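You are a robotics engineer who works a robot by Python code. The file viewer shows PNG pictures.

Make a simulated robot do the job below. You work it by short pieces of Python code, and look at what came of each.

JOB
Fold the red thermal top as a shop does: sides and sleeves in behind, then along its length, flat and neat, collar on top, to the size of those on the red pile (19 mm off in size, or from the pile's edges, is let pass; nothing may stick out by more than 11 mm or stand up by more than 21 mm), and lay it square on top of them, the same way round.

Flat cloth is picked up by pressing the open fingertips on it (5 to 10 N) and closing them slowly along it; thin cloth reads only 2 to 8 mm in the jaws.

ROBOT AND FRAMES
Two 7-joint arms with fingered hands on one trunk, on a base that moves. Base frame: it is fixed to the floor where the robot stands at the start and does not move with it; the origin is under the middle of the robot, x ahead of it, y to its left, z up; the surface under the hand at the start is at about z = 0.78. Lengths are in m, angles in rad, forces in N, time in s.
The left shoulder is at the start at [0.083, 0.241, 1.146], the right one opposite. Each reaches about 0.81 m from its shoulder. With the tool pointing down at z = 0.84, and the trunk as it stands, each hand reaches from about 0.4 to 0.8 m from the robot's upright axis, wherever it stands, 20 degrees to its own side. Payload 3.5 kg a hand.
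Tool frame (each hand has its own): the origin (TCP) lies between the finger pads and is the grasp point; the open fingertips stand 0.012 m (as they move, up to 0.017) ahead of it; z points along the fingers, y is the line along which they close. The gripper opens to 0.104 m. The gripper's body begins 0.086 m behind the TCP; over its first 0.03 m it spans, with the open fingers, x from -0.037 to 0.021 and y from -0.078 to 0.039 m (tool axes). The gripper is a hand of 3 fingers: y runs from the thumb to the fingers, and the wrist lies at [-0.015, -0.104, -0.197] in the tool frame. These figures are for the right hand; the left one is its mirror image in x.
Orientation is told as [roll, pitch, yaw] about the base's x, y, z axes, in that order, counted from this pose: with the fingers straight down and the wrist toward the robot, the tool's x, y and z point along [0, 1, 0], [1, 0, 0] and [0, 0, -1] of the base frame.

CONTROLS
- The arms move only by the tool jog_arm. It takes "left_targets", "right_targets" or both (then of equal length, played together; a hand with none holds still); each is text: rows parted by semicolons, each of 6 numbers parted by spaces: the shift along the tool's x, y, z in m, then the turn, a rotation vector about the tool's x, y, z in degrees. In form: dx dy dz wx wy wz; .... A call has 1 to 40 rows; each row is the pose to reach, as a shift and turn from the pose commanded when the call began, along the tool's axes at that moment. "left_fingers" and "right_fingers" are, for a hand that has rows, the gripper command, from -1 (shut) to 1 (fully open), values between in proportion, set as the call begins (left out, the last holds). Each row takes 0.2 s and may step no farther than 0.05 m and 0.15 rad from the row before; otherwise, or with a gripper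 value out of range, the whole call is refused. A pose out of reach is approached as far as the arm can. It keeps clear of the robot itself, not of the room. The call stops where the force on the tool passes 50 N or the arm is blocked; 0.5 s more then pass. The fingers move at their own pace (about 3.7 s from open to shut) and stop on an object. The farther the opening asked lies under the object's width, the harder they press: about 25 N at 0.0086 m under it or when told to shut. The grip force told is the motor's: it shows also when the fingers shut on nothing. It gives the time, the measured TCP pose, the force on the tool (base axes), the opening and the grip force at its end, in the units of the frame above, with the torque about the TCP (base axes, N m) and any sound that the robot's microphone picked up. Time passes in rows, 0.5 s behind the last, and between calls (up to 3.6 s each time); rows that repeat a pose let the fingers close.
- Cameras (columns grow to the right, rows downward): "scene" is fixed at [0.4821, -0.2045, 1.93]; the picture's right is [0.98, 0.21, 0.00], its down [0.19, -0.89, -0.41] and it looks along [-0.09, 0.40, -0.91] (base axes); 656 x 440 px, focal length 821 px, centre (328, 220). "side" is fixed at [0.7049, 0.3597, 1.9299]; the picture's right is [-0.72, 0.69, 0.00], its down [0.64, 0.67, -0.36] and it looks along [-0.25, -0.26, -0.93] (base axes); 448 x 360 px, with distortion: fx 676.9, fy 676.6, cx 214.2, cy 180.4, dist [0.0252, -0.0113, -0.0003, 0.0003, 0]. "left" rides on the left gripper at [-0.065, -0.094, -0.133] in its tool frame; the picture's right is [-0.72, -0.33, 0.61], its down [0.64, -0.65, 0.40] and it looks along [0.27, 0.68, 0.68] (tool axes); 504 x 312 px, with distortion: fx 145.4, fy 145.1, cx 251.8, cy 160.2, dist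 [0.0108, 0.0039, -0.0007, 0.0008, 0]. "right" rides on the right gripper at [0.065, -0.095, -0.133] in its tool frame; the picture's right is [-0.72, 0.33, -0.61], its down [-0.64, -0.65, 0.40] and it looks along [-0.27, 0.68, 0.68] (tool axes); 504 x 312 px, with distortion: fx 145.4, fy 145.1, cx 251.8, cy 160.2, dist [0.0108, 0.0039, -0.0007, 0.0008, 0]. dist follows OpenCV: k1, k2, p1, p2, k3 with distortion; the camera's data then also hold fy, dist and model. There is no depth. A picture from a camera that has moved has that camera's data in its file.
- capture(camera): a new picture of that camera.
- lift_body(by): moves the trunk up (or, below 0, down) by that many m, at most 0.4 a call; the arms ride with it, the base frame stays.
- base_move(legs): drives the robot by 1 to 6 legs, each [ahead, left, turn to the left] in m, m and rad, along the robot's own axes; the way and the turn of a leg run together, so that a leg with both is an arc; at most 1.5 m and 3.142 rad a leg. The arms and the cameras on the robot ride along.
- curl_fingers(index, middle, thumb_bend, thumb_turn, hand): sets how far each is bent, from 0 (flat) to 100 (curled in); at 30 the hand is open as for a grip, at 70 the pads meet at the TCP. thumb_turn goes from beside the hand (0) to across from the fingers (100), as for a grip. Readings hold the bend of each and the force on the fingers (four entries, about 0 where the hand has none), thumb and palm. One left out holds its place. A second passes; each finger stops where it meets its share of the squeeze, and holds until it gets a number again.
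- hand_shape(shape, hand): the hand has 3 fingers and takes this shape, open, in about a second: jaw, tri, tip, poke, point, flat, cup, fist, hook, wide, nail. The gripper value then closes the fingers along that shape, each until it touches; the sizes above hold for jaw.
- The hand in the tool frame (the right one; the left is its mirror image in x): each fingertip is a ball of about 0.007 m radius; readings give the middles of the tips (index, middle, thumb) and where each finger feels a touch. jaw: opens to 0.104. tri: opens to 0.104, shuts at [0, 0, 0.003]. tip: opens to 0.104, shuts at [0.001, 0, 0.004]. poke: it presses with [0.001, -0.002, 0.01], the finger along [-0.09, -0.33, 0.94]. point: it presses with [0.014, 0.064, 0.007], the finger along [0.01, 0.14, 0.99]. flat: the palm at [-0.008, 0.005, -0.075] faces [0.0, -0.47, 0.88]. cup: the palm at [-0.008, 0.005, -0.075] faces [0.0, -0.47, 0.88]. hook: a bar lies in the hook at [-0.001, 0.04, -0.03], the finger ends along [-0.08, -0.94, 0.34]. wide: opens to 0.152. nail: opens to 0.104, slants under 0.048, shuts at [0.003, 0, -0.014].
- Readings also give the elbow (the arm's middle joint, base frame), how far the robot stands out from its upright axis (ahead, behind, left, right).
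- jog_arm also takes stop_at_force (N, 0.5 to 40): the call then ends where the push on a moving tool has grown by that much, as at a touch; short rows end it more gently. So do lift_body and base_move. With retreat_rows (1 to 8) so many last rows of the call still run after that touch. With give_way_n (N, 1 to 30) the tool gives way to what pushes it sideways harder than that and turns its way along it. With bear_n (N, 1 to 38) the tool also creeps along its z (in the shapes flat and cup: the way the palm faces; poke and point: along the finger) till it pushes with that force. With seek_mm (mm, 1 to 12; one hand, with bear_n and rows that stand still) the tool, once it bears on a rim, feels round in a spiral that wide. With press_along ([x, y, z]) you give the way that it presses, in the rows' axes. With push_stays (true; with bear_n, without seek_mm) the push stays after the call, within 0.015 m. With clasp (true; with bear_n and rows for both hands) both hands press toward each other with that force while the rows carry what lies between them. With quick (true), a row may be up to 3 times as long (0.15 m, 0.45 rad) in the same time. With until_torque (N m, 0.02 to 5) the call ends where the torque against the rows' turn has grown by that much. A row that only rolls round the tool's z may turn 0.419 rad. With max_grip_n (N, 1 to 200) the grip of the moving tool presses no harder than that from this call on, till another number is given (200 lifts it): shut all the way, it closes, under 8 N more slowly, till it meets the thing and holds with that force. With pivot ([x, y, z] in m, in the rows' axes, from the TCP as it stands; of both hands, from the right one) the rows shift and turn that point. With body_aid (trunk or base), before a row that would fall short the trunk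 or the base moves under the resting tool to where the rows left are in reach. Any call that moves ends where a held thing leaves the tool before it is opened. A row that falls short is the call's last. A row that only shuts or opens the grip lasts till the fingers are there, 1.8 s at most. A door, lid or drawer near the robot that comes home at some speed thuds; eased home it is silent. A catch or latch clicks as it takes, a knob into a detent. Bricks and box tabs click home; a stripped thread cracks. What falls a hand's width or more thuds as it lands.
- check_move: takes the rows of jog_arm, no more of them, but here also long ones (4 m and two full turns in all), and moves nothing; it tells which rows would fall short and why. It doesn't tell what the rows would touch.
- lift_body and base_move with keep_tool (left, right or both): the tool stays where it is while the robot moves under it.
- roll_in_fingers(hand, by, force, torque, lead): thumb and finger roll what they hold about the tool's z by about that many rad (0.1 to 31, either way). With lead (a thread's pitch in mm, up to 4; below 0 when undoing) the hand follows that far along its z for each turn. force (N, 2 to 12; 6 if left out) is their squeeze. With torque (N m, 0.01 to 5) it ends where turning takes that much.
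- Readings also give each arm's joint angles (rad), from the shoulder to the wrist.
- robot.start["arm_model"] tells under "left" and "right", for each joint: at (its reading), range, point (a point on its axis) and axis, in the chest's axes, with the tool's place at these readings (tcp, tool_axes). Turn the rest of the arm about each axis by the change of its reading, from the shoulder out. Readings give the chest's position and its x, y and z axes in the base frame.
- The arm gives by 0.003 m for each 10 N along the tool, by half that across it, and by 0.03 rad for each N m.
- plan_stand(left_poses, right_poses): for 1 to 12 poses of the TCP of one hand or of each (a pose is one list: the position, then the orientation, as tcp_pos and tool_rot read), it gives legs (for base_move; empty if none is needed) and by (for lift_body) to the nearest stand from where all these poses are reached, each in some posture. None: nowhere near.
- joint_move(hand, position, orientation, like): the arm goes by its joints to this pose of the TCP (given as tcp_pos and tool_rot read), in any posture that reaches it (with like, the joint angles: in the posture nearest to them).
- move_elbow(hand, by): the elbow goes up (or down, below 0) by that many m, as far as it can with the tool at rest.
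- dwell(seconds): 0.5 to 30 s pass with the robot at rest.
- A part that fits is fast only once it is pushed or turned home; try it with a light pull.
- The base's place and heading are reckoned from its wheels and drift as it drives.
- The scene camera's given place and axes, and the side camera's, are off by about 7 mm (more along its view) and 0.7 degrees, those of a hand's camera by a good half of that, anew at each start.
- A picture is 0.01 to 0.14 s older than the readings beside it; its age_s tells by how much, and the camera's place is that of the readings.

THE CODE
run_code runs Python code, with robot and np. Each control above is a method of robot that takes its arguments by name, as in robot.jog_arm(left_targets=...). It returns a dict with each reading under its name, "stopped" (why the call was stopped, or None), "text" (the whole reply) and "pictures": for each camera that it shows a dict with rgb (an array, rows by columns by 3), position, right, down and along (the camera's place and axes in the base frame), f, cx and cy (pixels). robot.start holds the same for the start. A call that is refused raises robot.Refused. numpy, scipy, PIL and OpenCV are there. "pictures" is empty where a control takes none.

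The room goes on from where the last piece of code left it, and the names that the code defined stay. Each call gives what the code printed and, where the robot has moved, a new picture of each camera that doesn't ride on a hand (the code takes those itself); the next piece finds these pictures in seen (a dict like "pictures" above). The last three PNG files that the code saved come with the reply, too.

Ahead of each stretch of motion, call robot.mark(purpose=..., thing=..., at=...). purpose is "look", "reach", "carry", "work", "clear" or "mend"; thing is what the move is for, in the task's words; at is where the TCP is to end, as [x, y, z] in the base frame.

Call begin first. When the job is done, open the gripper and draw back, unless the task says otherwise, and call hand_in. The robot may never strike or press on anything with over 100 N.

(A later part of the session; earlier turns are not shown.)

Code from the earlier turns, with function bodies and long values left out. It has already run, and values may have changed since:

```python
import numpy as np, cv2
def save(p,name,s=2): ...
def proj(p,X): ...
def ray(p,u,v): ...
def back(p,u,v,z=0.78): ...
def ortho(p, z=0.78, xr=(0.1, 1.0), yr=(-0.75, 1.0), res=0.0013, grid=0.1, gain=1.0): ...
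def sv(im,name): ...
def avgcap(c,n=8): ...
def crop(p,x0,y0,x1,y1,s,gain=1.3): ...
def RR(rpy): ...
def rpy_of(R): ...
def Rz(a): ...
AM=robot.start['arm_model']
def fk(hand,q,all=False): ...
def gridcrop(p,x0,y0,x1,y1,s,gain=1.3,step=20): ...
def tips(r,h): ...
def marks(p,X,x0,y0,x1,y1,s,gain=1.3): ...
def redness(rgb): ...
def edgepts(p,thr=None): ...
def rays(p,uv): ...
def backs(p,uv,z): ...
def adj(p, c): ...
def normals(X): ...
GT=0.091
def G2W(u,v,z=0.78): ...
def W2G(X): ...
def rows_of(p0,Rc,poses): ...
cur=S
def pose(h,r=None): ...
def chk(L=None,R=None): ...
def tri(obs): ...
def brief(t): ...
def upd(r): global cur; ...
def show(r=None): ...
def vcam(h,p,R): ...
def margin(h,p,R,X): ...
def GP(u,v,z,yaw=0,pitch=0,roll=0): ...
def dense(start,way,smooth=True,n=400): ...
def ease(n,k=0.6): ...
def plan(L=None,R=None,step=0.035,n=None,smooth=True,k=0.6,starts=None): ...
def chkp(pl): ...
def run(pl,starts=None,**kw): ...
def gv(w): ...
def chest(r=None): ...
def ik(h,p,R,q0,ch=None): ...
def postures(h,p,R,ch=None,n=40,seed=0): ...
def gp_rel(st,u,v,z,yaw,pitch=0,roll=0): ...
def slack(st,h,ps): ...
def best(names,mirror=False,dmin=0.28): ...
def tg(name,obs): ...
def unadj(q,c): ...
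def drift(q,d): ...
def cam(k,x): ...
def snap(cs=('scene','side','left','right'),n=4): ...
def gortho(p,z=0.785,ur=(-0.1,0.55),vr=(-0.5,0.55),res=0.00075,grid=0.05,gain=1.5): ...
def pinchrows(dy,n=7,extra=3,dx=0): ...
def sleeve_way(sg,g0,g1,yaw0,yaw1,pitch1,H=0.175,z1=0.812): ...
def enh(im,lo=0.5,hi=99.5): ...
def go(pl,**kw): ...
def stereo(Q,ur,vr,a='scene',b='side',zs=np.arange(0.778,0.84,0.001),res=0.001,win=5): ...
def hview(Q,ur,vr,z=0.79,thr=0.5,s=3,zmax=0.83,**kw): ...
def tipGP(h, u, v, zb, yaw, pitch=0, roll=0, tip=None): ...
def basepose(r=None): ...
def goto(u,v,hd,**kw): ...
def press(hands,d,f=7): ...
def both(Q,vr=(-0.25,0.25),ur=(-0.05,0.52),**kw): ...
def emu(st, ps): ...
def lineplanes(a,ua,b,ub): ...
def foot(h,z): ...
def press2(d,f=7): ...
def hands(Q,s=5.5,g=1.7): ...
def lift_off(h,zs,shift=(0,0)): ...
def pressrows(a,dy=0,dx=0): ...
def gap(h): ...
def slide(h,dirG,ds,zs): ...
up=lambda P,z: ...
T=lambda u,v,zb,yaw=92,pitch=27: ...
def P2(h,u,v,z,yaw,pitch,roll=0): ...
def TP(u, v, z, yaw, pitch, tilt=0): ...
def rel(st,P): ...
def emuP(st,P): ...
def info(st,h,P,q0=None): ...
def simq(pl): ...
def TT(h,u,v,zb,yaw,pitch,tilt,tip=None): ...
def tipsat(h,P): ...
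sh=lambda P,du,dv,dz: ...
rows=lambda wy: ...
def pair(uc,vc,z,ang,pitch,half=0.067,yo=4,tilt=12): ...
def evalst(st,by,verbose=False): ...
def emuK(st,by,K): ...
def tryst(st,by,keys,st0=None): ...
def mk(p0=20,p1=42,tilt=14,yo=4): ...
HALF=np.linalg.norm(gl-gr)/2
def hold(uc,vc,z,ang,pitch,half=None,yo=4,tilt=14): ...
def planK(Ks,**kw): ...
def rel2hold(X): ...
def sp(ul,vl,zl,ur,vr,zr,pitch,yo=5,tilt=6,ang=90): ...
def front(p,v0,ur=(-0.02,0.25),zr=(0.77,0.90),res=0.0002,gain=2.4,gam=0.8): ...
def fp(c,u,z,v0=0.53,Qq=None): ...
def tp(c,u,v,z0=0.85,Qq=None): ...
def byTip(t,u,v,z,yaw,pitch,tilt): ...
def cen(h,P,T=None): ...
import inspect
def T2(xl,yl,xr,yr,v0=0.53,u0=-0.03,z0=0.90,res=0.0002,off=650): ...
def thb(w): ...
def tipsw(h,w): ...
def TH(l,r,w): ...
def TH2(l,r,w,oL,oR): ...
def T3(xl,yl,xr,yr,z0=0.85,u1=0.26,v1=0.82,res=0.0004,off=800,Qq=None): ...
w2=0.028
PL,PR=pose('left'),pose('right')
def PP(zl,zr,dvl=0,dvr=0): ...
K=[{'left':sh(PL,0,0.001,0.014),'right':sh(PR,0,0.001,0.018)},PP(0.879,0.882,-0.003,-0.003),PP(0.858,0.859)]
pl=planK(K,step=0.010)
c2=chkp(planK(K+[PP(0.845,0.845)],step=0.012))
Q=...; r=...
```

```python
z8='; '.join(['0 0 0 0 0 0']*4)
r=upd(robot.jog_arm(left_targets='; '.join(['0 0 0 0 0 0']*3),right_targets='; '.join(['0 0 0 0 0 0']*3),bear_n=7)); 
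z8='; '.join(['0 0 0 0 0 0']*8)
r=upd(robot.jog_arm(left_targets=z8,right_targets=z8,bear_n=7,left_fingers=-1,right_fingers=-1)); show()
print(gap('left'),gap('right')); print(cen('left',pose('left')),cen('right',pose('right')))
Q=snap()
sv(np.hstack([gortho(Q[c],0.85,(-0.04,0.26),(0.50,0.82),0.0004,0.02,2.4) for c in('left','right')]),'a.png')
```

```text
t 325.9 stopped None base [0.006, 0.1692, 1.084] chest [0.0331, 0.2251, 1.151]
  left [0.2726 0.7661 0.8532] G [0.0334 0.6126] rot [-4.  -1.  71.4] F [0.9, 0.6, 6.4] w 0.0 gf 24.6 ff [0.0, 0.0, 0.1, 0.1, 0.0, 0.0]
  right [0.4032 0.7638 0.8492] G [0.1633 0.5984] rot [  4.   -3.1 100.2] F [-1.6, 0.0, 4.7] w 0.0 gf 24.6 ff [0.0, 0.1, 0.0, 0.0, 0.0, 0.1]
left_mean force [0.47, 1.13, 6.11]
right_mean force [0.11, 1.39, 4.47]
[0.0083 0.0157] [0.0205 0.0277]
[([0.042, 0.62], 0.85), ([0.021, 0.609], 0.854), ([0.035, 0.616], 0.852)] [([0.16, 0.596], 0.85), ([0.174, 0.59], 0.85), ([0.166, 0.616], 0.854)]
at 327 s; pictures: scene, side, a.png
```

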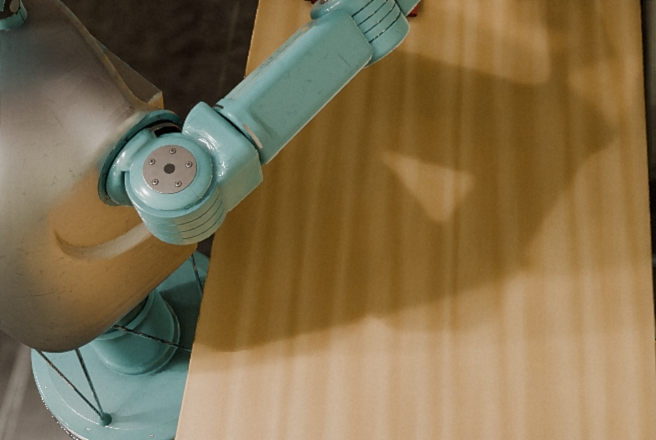

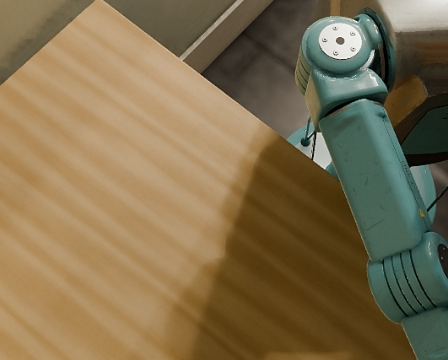

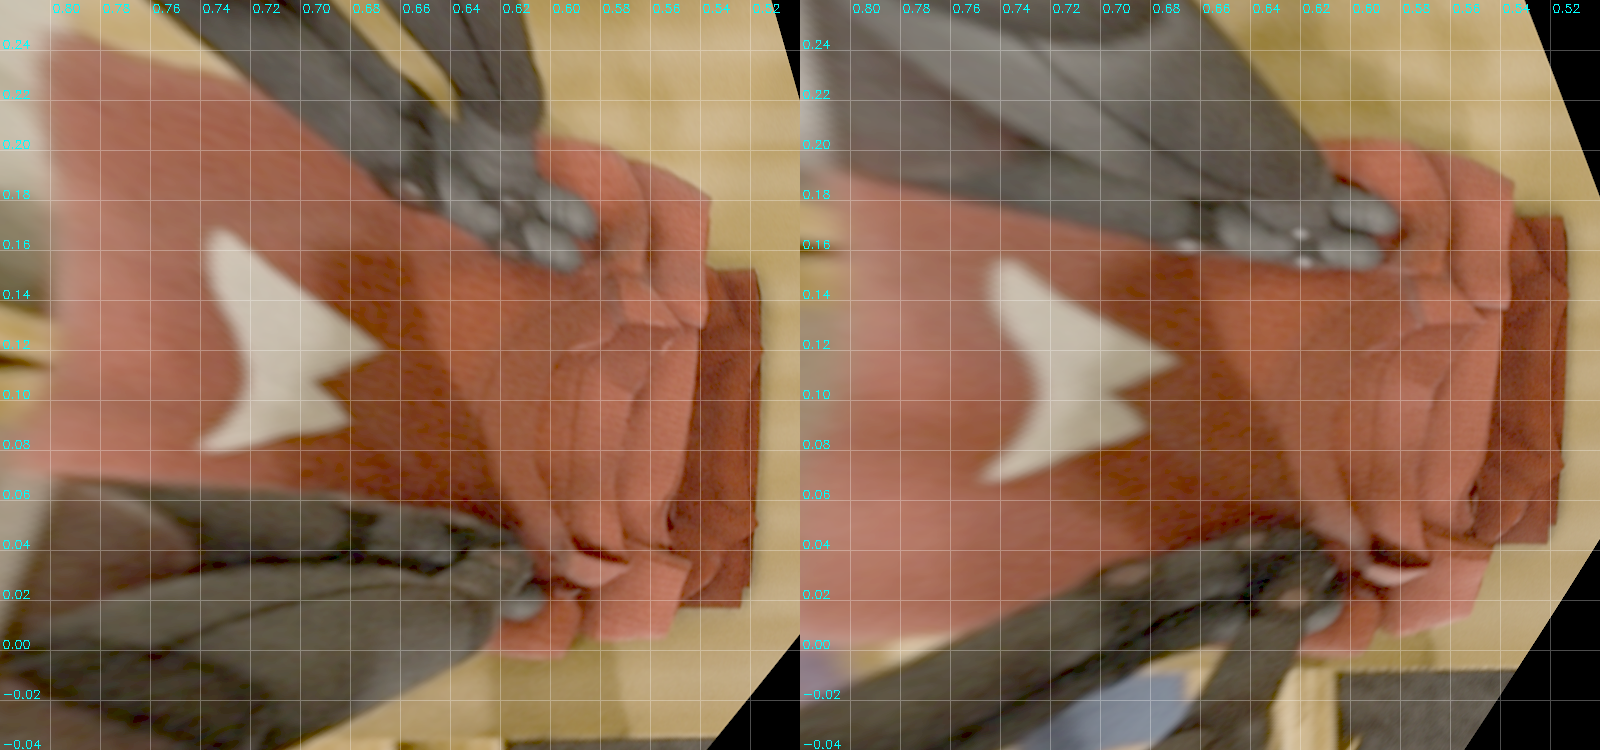

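```python
PL,PR=pose('left'),pose('right')
K=[{'left':sh(PL,0,-0.002,0.008),'right':sh(PR,0,-0.001,0.009)},{'left':sh(PL,0,-0.012,0.013),'right':sh(PR,0.004,-0.008,0.015)}]
pl=planK(K,step=0.005)
robot.mark(purpose='work',thing='top half of the red thermal top',at=list(map(float,K[-1]['right'][0])))
r=go(pl)
print(gap('left'),gap('right')); print(cen('left',pose('left')),cen('right',pose('right')))
Q=snap()
sv(np.hstack([gortho(Q[c],0.85,(-0.04,0.26),(0.50,0.82),0.0004,0.02,2.4) for c in('left','right')]),'a.png')
sv(np.vstack([gridcrop(Q['left'],215,100,385,230,6,2.6),gridcrop(Q['right'],119,100,289,230,6,2.6)]),'b.png')
```

```text
t 327.9 stopped None base [0.0061, 0.1692, 1.084] chest [0.034, 0.2263, 1.1506]
  left [0.2739 0.7548 0.8624] G [0.0337 0.6012] rot [-3.9 -0.7 71.4] F [0.1, 0.8, -0.1] w 0.0 gf 24.7 ff [0.0, 0.1, 0.0, 0.0, 0.0, 0.0]
  right [0.4095 0.7562 0.8607] G [0.1688 0.5903] rot [  3.9  -2.9 100.2] F [-0.3, 0.8, -1.1] w 0.0 gf 25.1 ff [0.0, 0.1, 0.0, 0.0, 0.0, 0.1]
[0.0098 0.0144] [0.0228 0.0285]
[([0.043, 0.609], 0.859), ([0.022, 0.598], 0.863), ([0.034, 0.604], 0.862)] [([0.161, 0.587], 0.862), ([0.18, 0.583], 0.86), ([0.168, 0.608], 0.866)]
at 328 s; pictures: scene, side, a.png, b.png
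```

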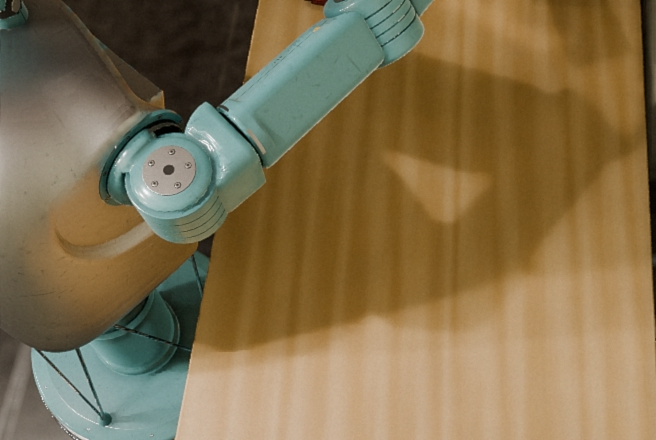

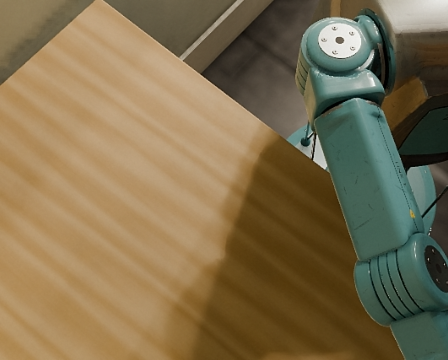

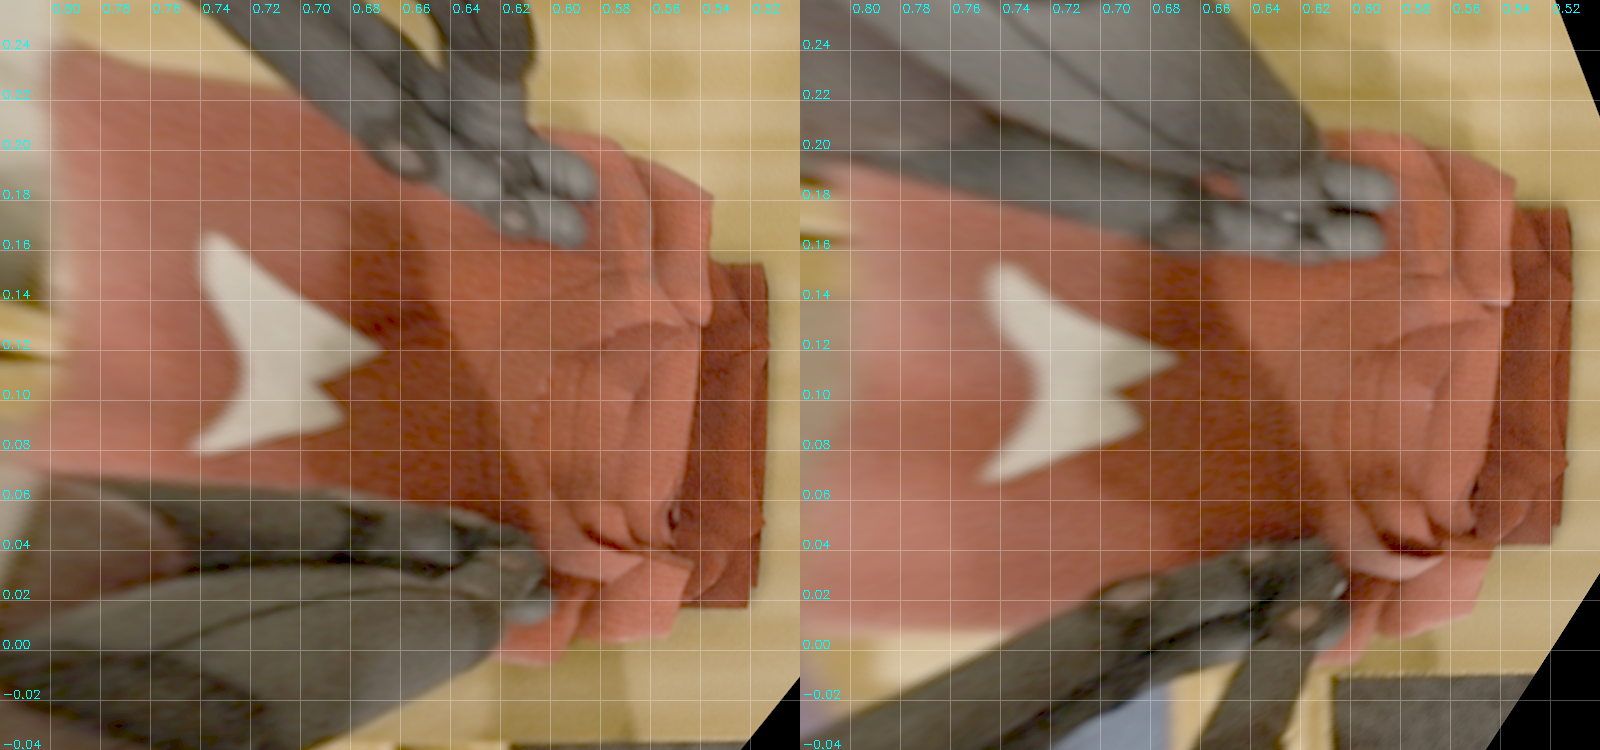

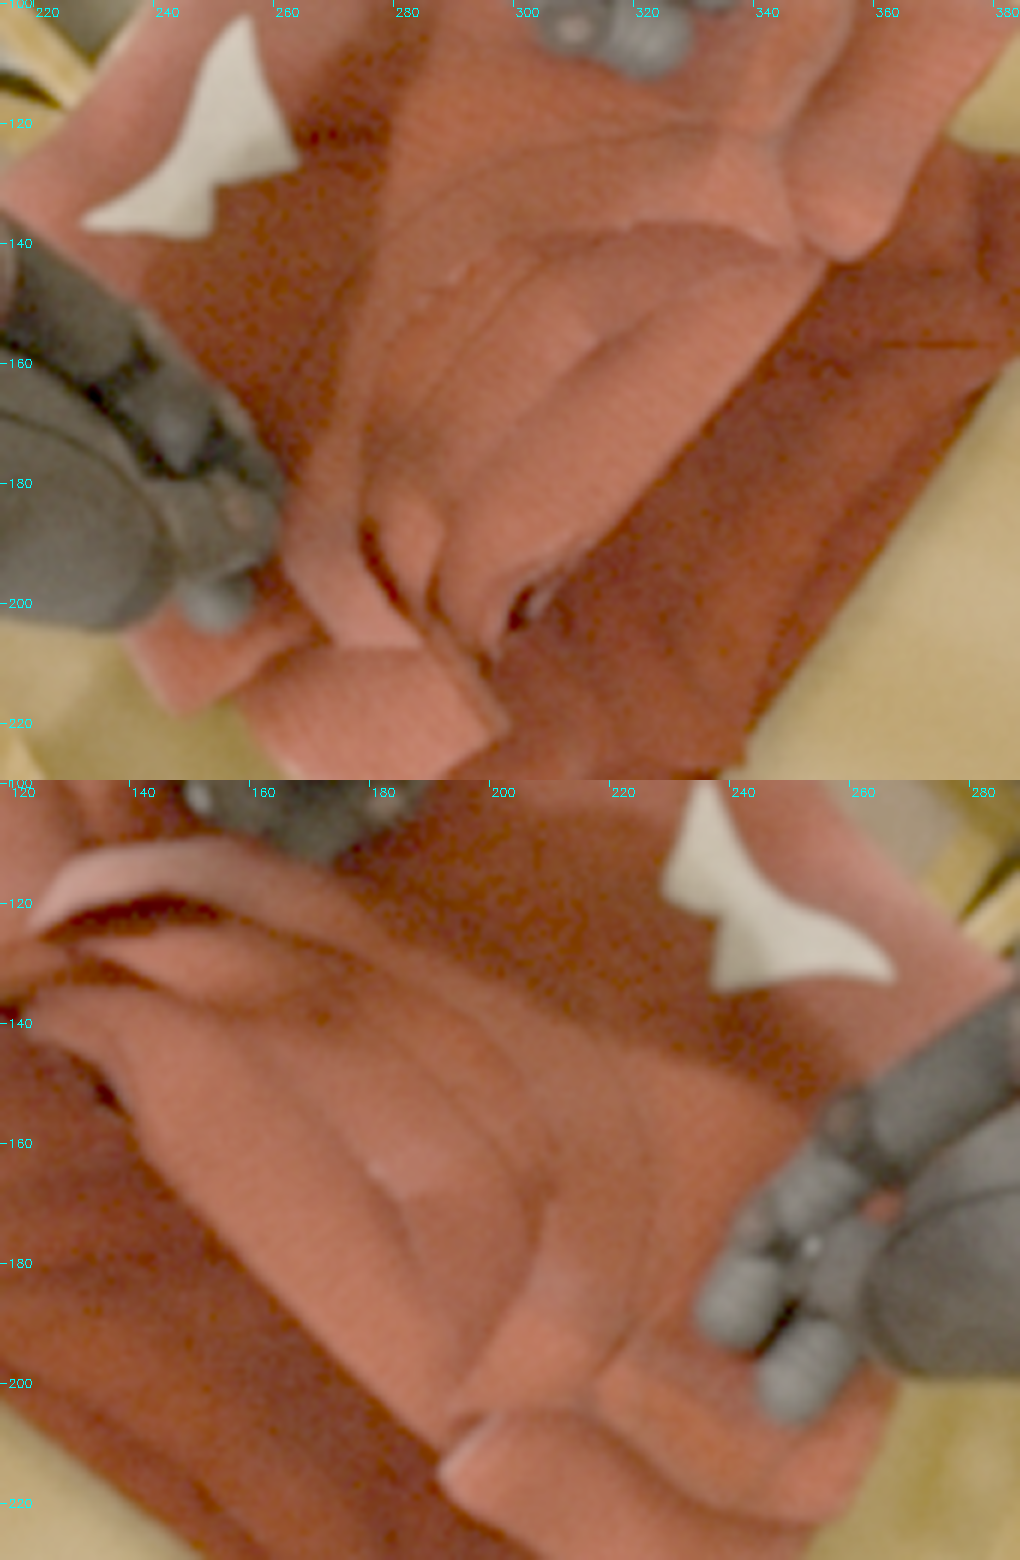

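```python
for k,v in {'print tip':(385,349,1181,358),'wingR':(210,233,1003,264),'wingL':(190,449,978,482),'L tip':(643,553,1443,558),'R tip':(680,325,1478,320),'L sh':(557,660,1357,660),'R sh':(620,140,1420,140),'L hem':(670,635,1475,612),'L flap':(693,566,1495,548),'R flap':(708,322,1510,304),'R hem':(713,197,1514,180)}.items(): print(k,T3(*v))
w3=0.016
def PS(zl,zr,dl=(0,0),dr=(0,0)): return {'left':TP(0.029+dl[0],0.611+dl[1],zl,66,-1,-4),'right':TP(0.167+dr[0],0.591+dr[1],zr,95,-3,4)}
K=[PS(0.874,0.876,(0.002,-0.004)),PS(0.875,0.877),PS(0.858,0.857)]
pl=planK(K,n=9)
robot.mark(purpose='work',thing='top half of the red thermal top',at=list(map(float,K[-1]['right'][0])))
r=go(pl,left_fingers=gv(w3),right_fingers=gv(w3))
print(cen('left',pose('left')),cen('right',pose('right')))
```

```text
print tip (array([0.1171, 0.6582]), np.float64(0.857), np.float64(0.2))
wingR (array([0.1498, 0.701 ]), np.float64(0.8714), np.float64(0.0))
wingL (array([0.0757, 0.7089]), np.float64(0.8713), np.float64(0.2))
L tip (array([0.0389, 0.561 ]), np.float64(0.8536), np.float64(0.1))
R tip (array([0.1321, 0.55  ]), np.float64(0.8463), np.float64(0.4))
L sh (array([-0.004 ,  0.5972]), np.float64(0.85), np.float64(0.0))
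R sh (array([0.2039, 0.5719]), np.float64(0.8501), np.float64(0.0))
L hem (array([0.0012, 0.5588]), np.float64(0.8319), np.float64(0.9))
L flap (array([0.0324, 0.5478]), np.float64(0.8356), np.float64(0.2))
R flap (array([0.1401, 0.5417]), np.float64(0.8342), np.float64(0.2))
R hem (array([0.1949, 0.5395]), np.float64(0.8346), np.float64(0.0))
t 330.9 stopped None base [0.006, 0.1692, 1.084] chest [0.0338, 0.2261, 1.1505]
  left [0.2683 0.7637 0.8587] G [0.0289 0.6106] rot [-4.1 -1.  71.1] F [-0.2, 0.1, 1.2] w 0.0146 gf 0.0 ff [0.0, 0.0, 0.1, 0.0, 0.0, 0.0]
  right [0.4068 0.7559 0.8568] G [0.1661 0.5902] rot [  3.9  -3.  100.2] F [0.1, 1.5, 1.8] w 0.0155 gf 0.1 ff [0.0, 0.0, 0.1, 0.0, 0.0, 0.0]
[([0.041, 0.622], 0.855), ([0.026, 0.629], 0.854), ([0.023, 0.596], 0.855)] [([0.16, 0.604], 0.854), ([0.174, 0.606], 0.852), ([0.167, 0.574], 0.854)]
at 331 s; pictures: scene, side
```

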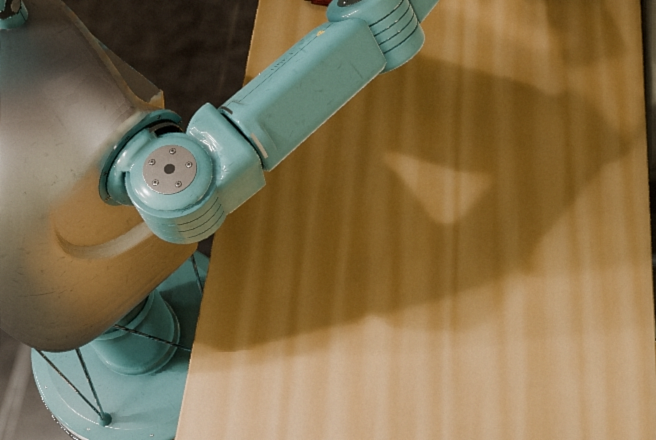

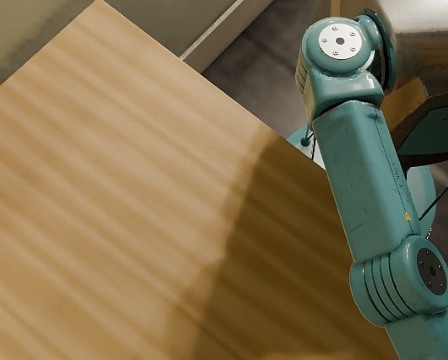

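```python
def strokerows(h,du,dv,n=6,pre=3,post=1):
    d=pose(h)[1].T@(Rz(GT)@np.array([du,dv,0.0]))
    rows=[np.zeros(3)]*pre+[d*(i+1)/n for i in range(n)]+[d]*post
    return '; '.join(f'{x[0]:.4f} {x[1]:.4f} {x[2]:.4f} 0 0 0' for x in rows)
r=upd(robot.jog_arm(left_targets=strokerows('left',0.008,-0.014,pre=5),right_targets=strokerows('right',0.0,-0.008,pre=5),bear_n=6)); show()
print(cen('left',pose('left')),cen('right',pose('right')))
Q=snap()
sv(np.hstack([gortho(Q[c],0.85,(-0.04,0.26),(0.50,0.82),0.0004,0.02,2.4) for c in('left','right')]),'a.png')
```

```text
t 334.3 stopped None base [0.006, 0.1692, 1.084] chest [0.0333, 0.2259, 1.1506]
  left [0.2771 0.752  0.854 ] G [0.0366 0.5981] rot [-4.  -1.3 71.2] F [-1.4, 3.0, 4.5] w 0.0177 gf 0.0 ff [0.0, 0.1, 0.0, 0.0, 0.1, 0.1]
  right [0.4071 0.7495 0.8539] G [0.1658 0.5838] rot [  3.9  -3.3 100.1] F [-0.2, 3.6, 5.7] w 0.0158 gf 0.1 ff [0.1, 0.1, 0.0, 0.0, 0.0, 0.1]
[([0.047, 0.609], 0.852), ([0.033, 0.616], 0.849), ([0.03, 0.583], 0.851)] [([0.158, 0.598], 0.851), ([0.176, 0.599], 0.85), ([0.167, 0.568], 0.851)]
at 334 s; pictures: scene, side, a.png
```

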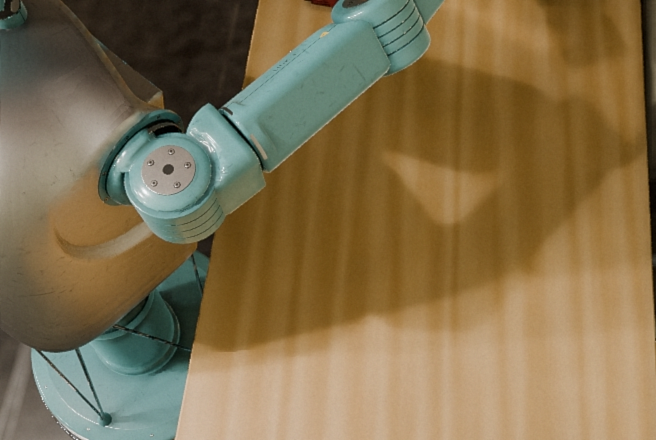

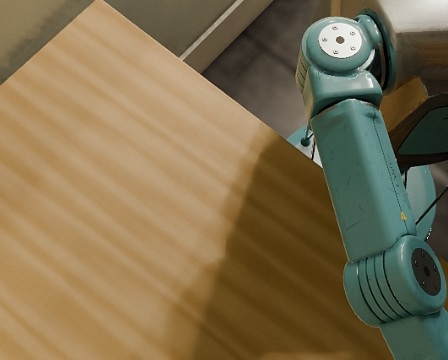

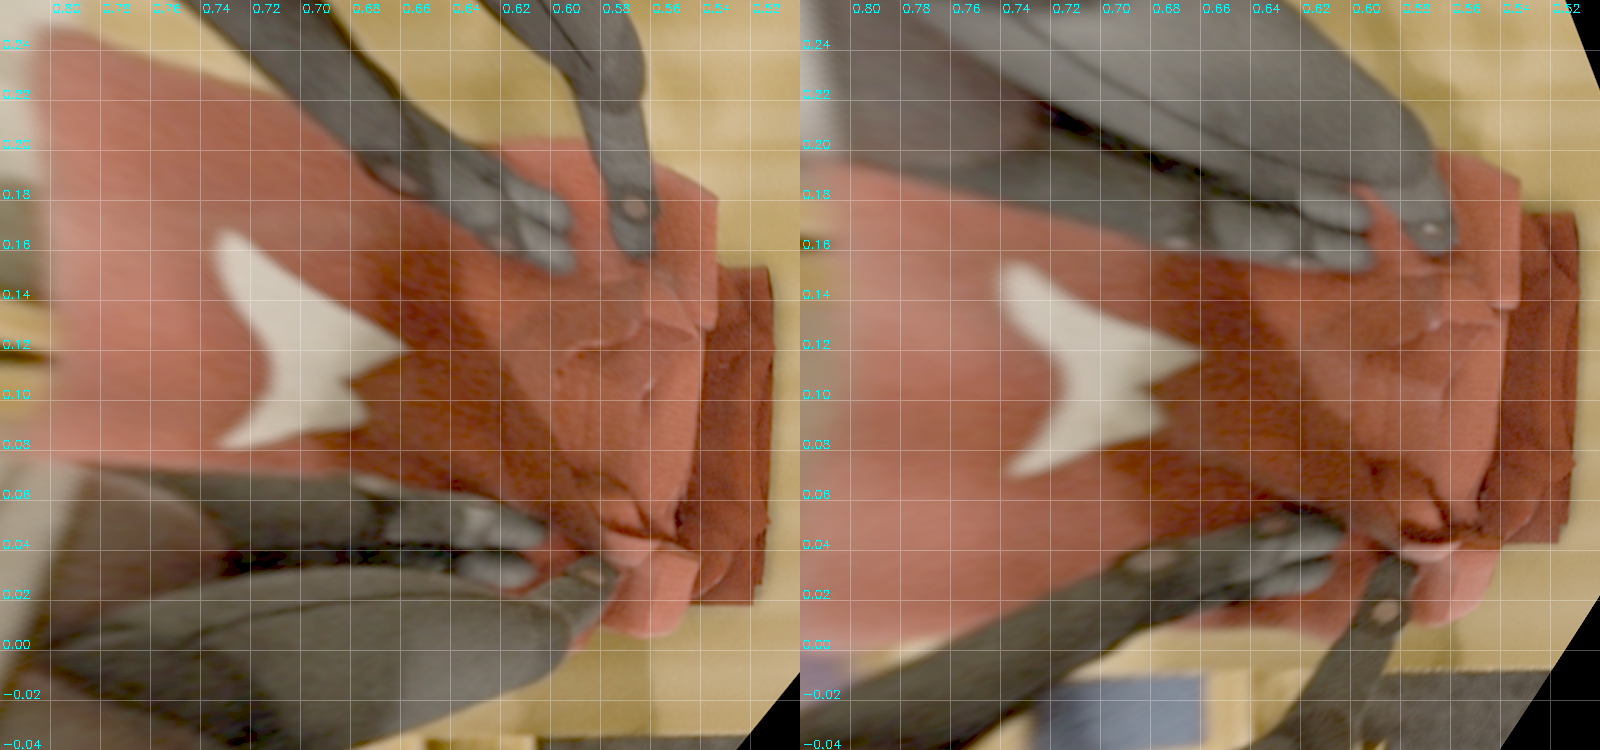

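```python
PL,PR=pose('left'),pose('right')
K=[{'left':sh(PL,0,0.0,0.02),'right':sh(PR,0,0.0,0.02)},{'left':TP(0.015,0.585,0.915,76,-10,-6),'right':TP(0.19,0.575,0.915,92,-10,6)}]
pl=planK(K,step=0.015)
robot.mark(purpose='clear',thing='red thermal top',at=list(map(float,K[-1]['right'][0])))
r=go(pl)
Q=snap(n=8)
sv(np.hstack([gortho(Q[c],0.84,(-0.04,0.26),(0.50,0.82),0.0004,0.02,2.6) for c in('left','right')]),'a.png')
sv(np.vstack([front(Q[c],0.56,(-0.03,0.25),(0.76,0.88),gain=3.2) for c in('left','right')]),'b.png')
```

```text
t 336.0 stopped None base [0.006, 0.1692, 1.084] chest [0.0338, 0.2264, 1.1505]
  left [0.2572 0.7362 0.913 ] G [0.0154 0.5842] rot [-6.5 -9.6 81.1] F [0.2, 0.4, 0.3] w 0.0161 gf 0.0 ff [0.1, 0.0, 0.0, 0.1, 0.0, 0.0]
  right [0.4321 0.7424 0.9112] G [0.1901 0.5745] rot [ 6.1 -9.2 97.3] F [-0.5, 0.2, -1.8] w 0.0152 gf 0.2 ff [0.0, 0.0, 0.1, 0.0, 0.1, 0.0]
at 336 s; pictures: scene, side, a.png, b.png
```

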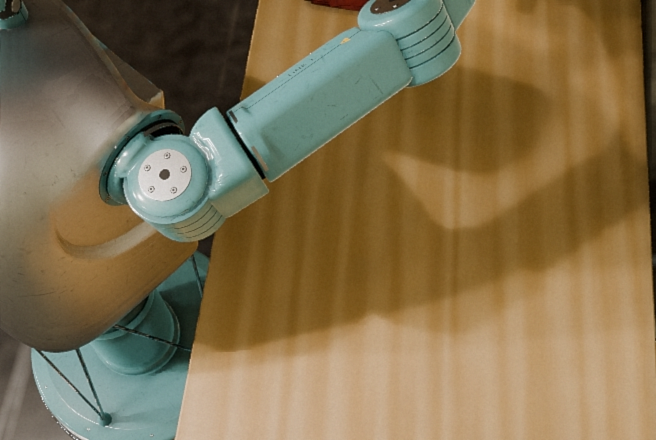

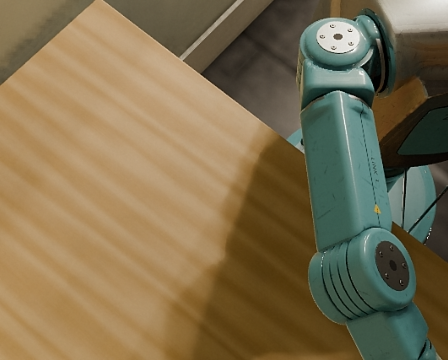

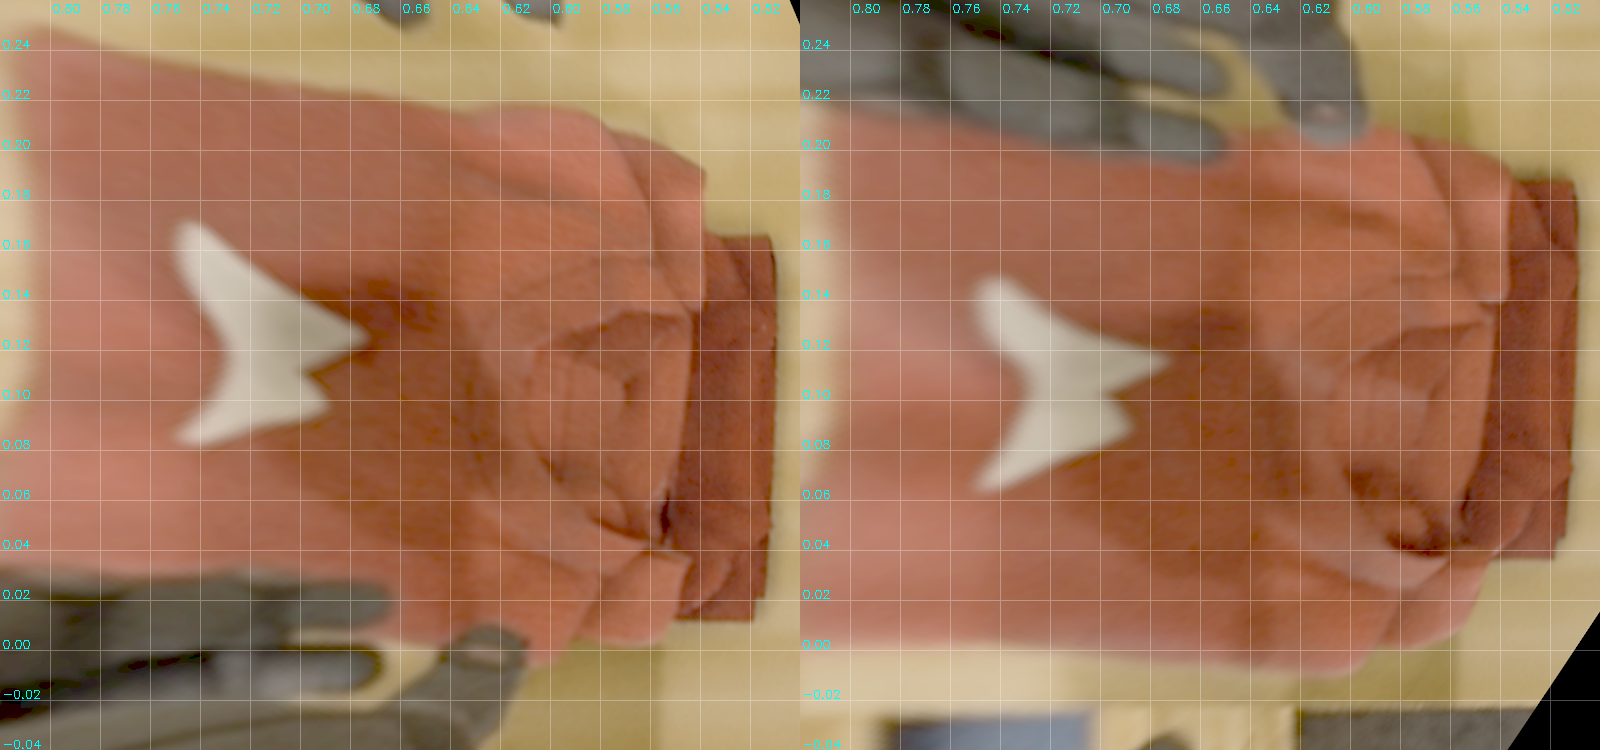

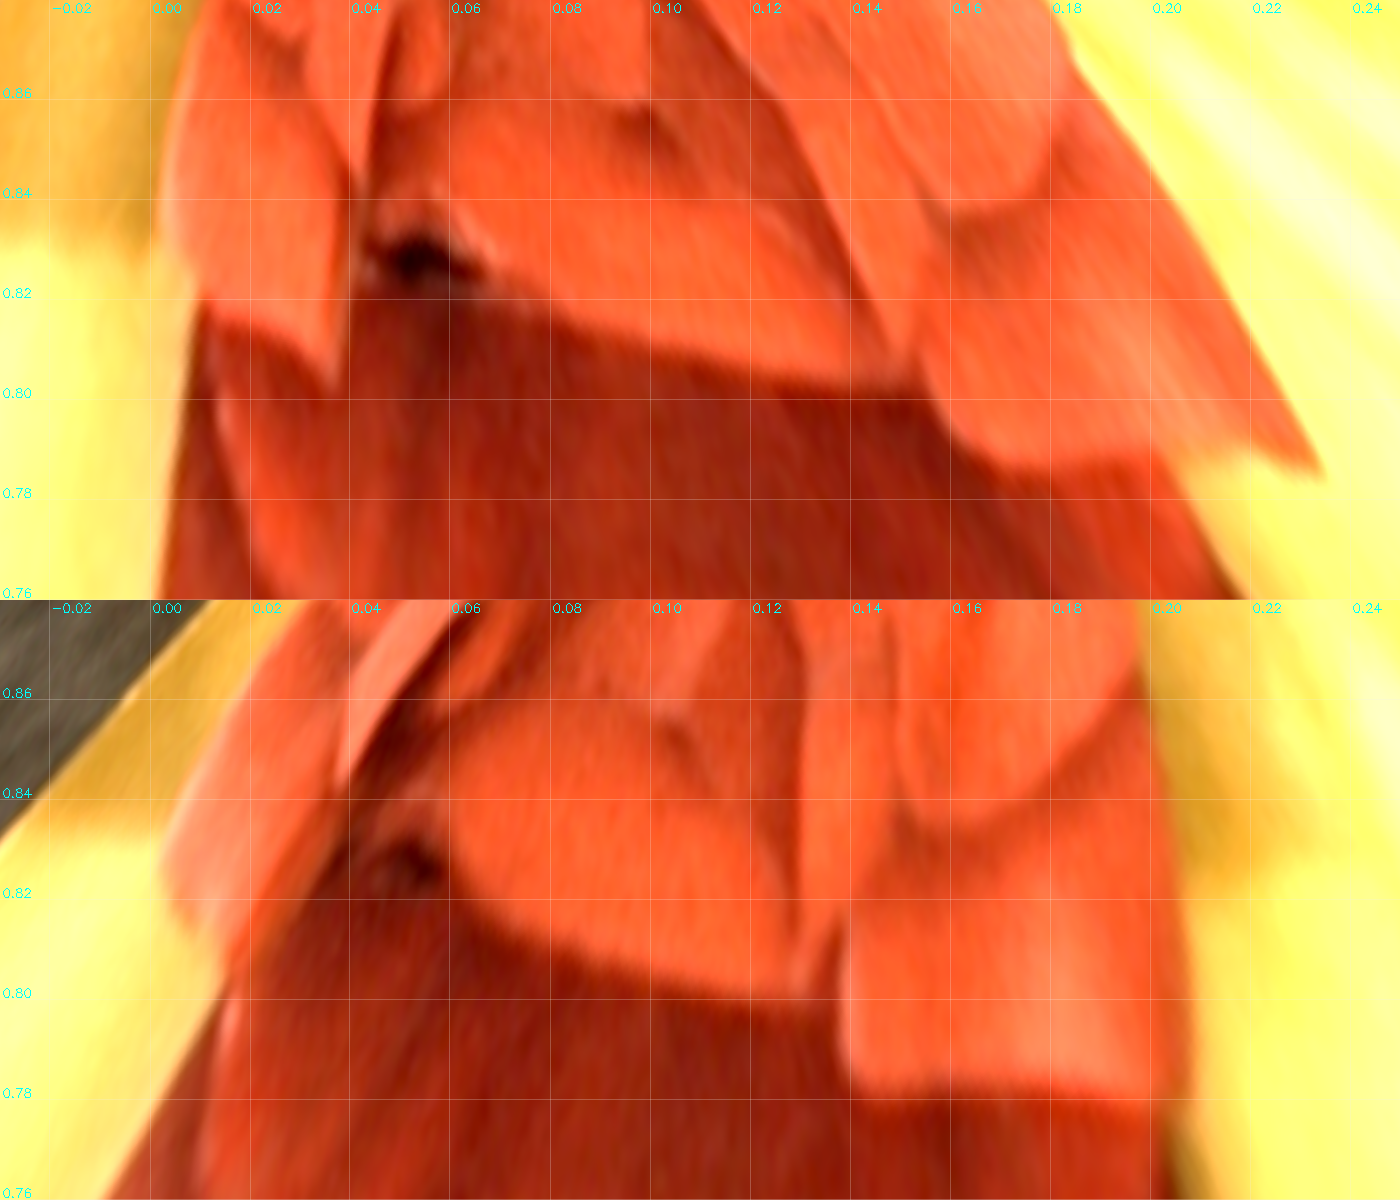

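```python
for k,v in {'print tip':(370,338,1172,360),'wingR':(186,223,988,280),'wingL':(175,440,975,488),'L tip':(655,548,1449,555),'R tip':(689,317,1489,322),'L sh':(552,664,1355,672),'L hem':(662,640,1463,622),'L flap':(691,561,1486,562),'R flap':(700,305,1505,301),'R hem':(707,172,1510,163),'R sh':(600,120,1410,133)}.items(): print(k,T3(*v,z0=0.84))
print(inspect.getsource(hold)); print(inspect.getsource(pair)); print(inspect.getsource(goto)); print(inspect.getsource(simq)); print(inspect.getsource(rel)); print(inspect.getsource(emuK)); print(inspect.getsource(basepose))
print(basepose())
print({k:cur[k] for k in cur if 'elbow' in k or 'stands' in k or 'joint' in k})
```

```text
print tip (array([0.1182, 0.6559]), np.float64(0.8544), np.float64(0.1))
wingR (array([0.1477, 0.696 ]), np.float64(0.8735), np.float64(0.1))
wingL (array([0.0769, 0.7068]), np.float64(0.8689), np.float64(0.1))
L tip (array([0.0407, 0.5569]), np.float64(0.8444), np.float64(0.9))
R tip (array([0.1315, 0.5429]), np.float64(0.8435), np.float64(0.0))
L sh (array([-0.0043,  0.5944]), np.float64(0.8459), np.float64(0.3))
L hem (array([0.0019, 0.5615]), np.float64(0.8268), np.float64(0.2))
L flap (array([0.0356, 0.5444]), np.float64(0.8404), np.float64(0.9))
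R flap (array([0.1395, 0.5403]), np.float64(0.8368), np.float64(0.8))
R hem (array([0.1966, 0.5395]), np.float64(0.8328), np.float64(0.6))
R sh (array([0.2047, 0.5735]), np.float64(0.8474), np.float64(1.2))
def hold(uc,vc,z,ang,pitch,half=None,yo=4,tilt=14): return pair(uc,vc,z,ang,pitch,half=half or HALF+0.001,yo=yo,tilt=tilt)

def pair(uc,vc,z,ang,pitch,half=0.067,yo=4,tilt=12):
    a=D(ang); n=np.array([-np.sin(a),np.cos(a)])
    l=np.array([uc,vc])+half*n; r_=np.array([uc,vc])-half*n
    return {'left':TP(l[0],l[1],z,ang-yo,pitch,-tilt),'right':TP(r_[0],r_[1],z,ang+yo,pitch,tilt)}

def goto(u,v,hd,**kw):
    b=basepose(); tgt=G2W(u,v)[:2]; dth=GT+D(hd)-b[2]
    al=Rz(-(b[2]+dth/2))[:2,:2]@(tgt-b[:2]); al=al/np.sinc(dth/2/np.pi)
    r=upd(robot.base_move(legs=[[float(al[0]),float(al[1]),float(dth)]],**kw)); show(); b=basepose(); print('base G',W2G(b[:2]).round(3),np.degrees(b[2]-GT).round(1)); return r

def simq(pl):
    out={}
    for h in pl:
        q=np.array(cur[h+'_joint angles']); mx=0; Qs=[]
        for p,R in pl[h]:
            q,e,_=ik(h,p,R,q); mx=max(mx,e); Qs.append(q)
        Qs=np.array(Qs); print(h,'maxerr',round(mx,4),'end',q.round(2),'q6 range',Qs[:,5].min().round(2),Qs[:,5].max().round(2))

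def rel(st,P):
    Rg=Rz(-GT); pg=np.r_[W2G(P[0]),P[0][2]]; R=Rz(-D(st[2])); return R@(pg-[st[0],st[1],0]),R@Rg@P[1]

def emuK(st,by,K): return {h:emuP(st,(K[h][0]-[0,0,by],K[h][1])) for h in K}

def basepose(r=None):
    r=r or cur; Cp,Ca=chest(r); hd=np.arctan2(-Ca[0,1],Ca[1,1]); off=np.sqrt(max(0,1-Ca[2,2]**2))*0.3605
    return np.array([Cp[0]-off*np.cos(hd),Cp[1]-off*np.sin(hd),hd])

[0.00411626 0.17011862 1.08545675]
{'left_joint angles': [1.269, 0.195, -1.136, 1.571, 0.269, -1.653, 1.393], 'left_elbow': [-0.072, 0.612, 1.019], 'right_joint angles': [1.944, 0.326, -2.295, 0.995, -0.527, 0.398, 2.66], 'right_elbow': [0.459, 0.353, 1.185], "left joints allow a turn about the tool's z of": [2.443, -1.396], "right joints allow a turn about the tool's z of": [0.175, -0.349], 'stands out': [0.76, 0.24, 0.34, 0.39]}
at 336 s; pictures: none, as the robot has not moved
```

```python
print(HALF)
st=(-0.29,0.345,57)
b=basepose(); print(W2G(b[:2]),np.degrees(b[2]-GT))
Kv=hold(0.122,0.785,0.95,84.5,26.5)
Kp=hold(0.122,0.765,0.85,84.5,26.5)
Kb=hold(0.122,0.785,0.82,84.5,28)
Ke=hold(0.112,0.745,0.82,88,28)
E=[emuK(st,0,k) for k in (Kv,Kp,Kb,Ke)]
for i in range(1,5):
    pl=planK(E[:i],step=0.03); print(i,len(pl['left']),chkp(pl))
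simq(pl)
for h in('left','right'): print(W2G(E[0][h][0]),E[0][h][0][2])
```

```text
0.06687206068306853
[-0.28812452  0.04348169] 56.978174717357604
1 7 every row is in reach
2 10 every row is in reach
3 12 every row is in reach
4 13 every row is in reach
left maxerr 0.0 end [ 1.05 -0.03 -0.93  1.36  0.54 -1.68  1.56] q6 range -1.85 -1.59
right maxerr 0.0003 end [ 1.88  0.24 -2.51  0.87 -0.5   0.93  2.84] q6 range 0.44 1.19
[0.05648595 0.4898557 ] 0.9499999999999998
[0.19160017 0.47679373] 0.9499999999999998
at 336 s; pictures: scene, side
```

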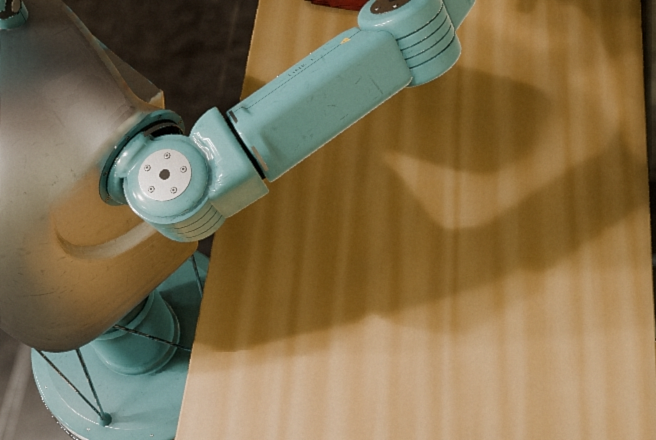

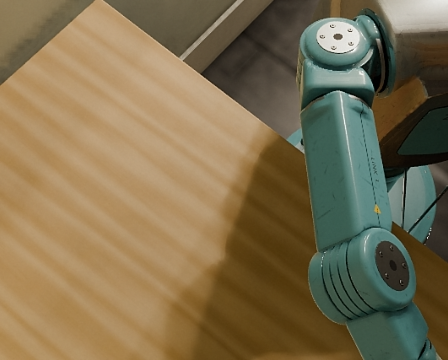

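```python
print(AM['left']['range'][5])
pl=planK(E[:1],step=0.025)
robot.mark(purpose='mend',thing='upper top of the red pile',at=list(map(float,Kv['right'][0])))
r=go(pl,left_fingers=gv(0.05),right_fingers=gv(0.05))
print('left elbow G',W2G(np.array(cur['left_elbow'])).round(3),cur['left_elbow'][2],cur['left_joint angles'],cur['stands out'])
QC=snap(n=8)
sv(np.hstack([gortho(QC[c],0.84,(-0.04,0.26),(0.49,0.81),0.0004,0.02,2.2) for c in('left','right')]),'a.png')
```

```text
[-2.00713, 2.00713]
t 338.1 stopped None base [0.006, 0.1692, 1.084] chest [0.0337, 0.2261, 1.151]
  left [0.3075 0.6458 0.9493] G [0.0572 0.4896] rot [-13.5  26.4  85.9] F [0.0, -0.3, -0.5] w 0.049 gf 0.1 ff [0.0, 0.0, 0.0, 0.0, 0.1, 0.0]
  right [0.4418 0.6449 0.95  ] G [0.1909 0.4765] rot [14.1 26.3 93.6] F [-0.3, 1.9, -2.0] w 0.0496 gf 0.0 ff [0.0, 0.0, 0.0, 0.0, 0.1, 0.0]
left elbow G [-0.272  0.485] 1.083 [1.489, 0.038, -1.094, 1.248, 0.976, -1.702, 1.571] [0.71, 0.24, 0.31, 0.36]
at 338 s; pictures: scene, side, a.png
```

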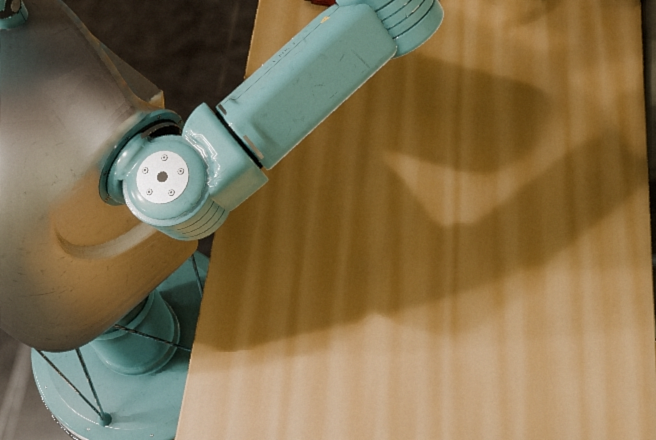

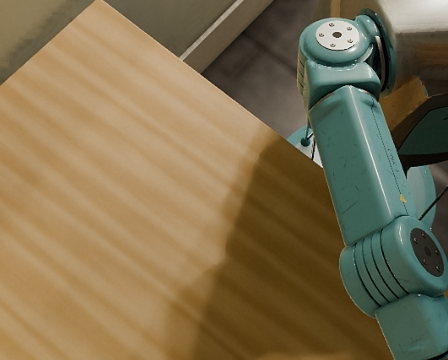

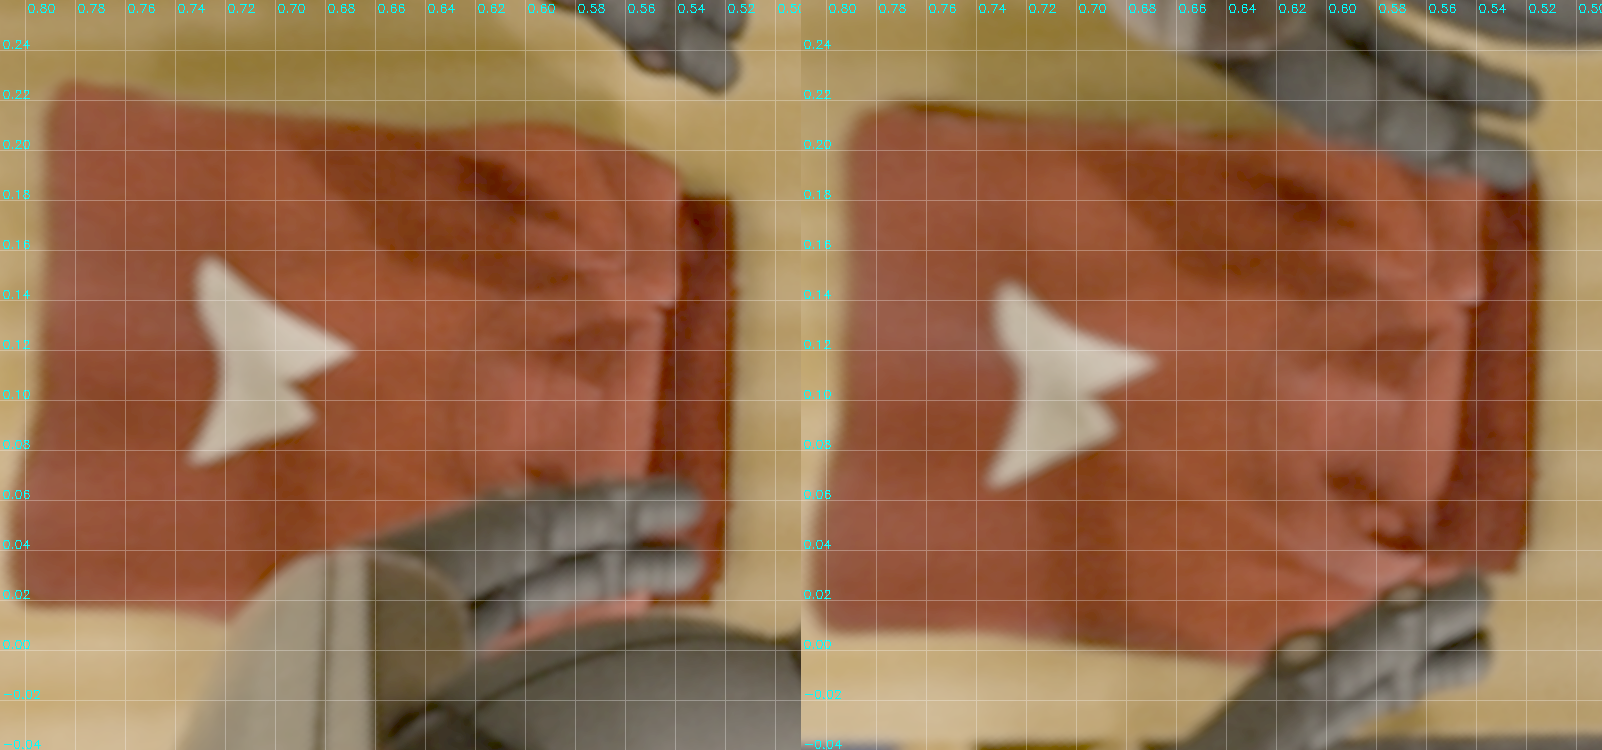

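```python
goto(*st)
print('left elbow G',W2G(np.array(cur['left_elbow'])).round(3))
Q=snap(n=8)
for c in('left','right'): print(c,W2G(Q[c]['position']).round(3),Q[c]['position'][2].round(3))
sv(np.hstack([gortho(Q[c],0.83,(-0.04,0.26),(0.50,0.82),0.0004,0.02,2.4) for c in('left','right')]),'a.png')
sv(np.vstack([gridcrop(Q['left'],200,120,420,280,5,2.2),gridcrop(Q['right'],84,120,304,280,5,2.2)]),'b.png')
```

```text
t 340.4 stopped None base [-0.0291, 0.4694, 1.081] chest [0.0015, 0.526, 1.1509]
  left [0.2772 0.944  0.9485] G [0.0542 0.7893] rot [-13.5  26.4  85.6] F [0.2, -0.5, -0.5] w 0.049 gf 0.1 ff [0.0, 0.0, 0.0, 0.0, 0.0, 0.0]
  right [0.4121 0.942  0.9493] G [0.1883 0.7751] rot [14.1 26.3 93.4] F [-0.6, 1.7, -2.0] w 0.0496 gf 0.0 ff [0.0, 0.0, 0.0, 0.0, 0.1, 0.0]
base G [-0.293  0.345] 56.7
left elbow G [-0.275  0.786]
left [0.083 0.764] 1.124
right [0.159 0.757] 1.119
at 340 s; pictures: scene, side, a.png, b.png
```

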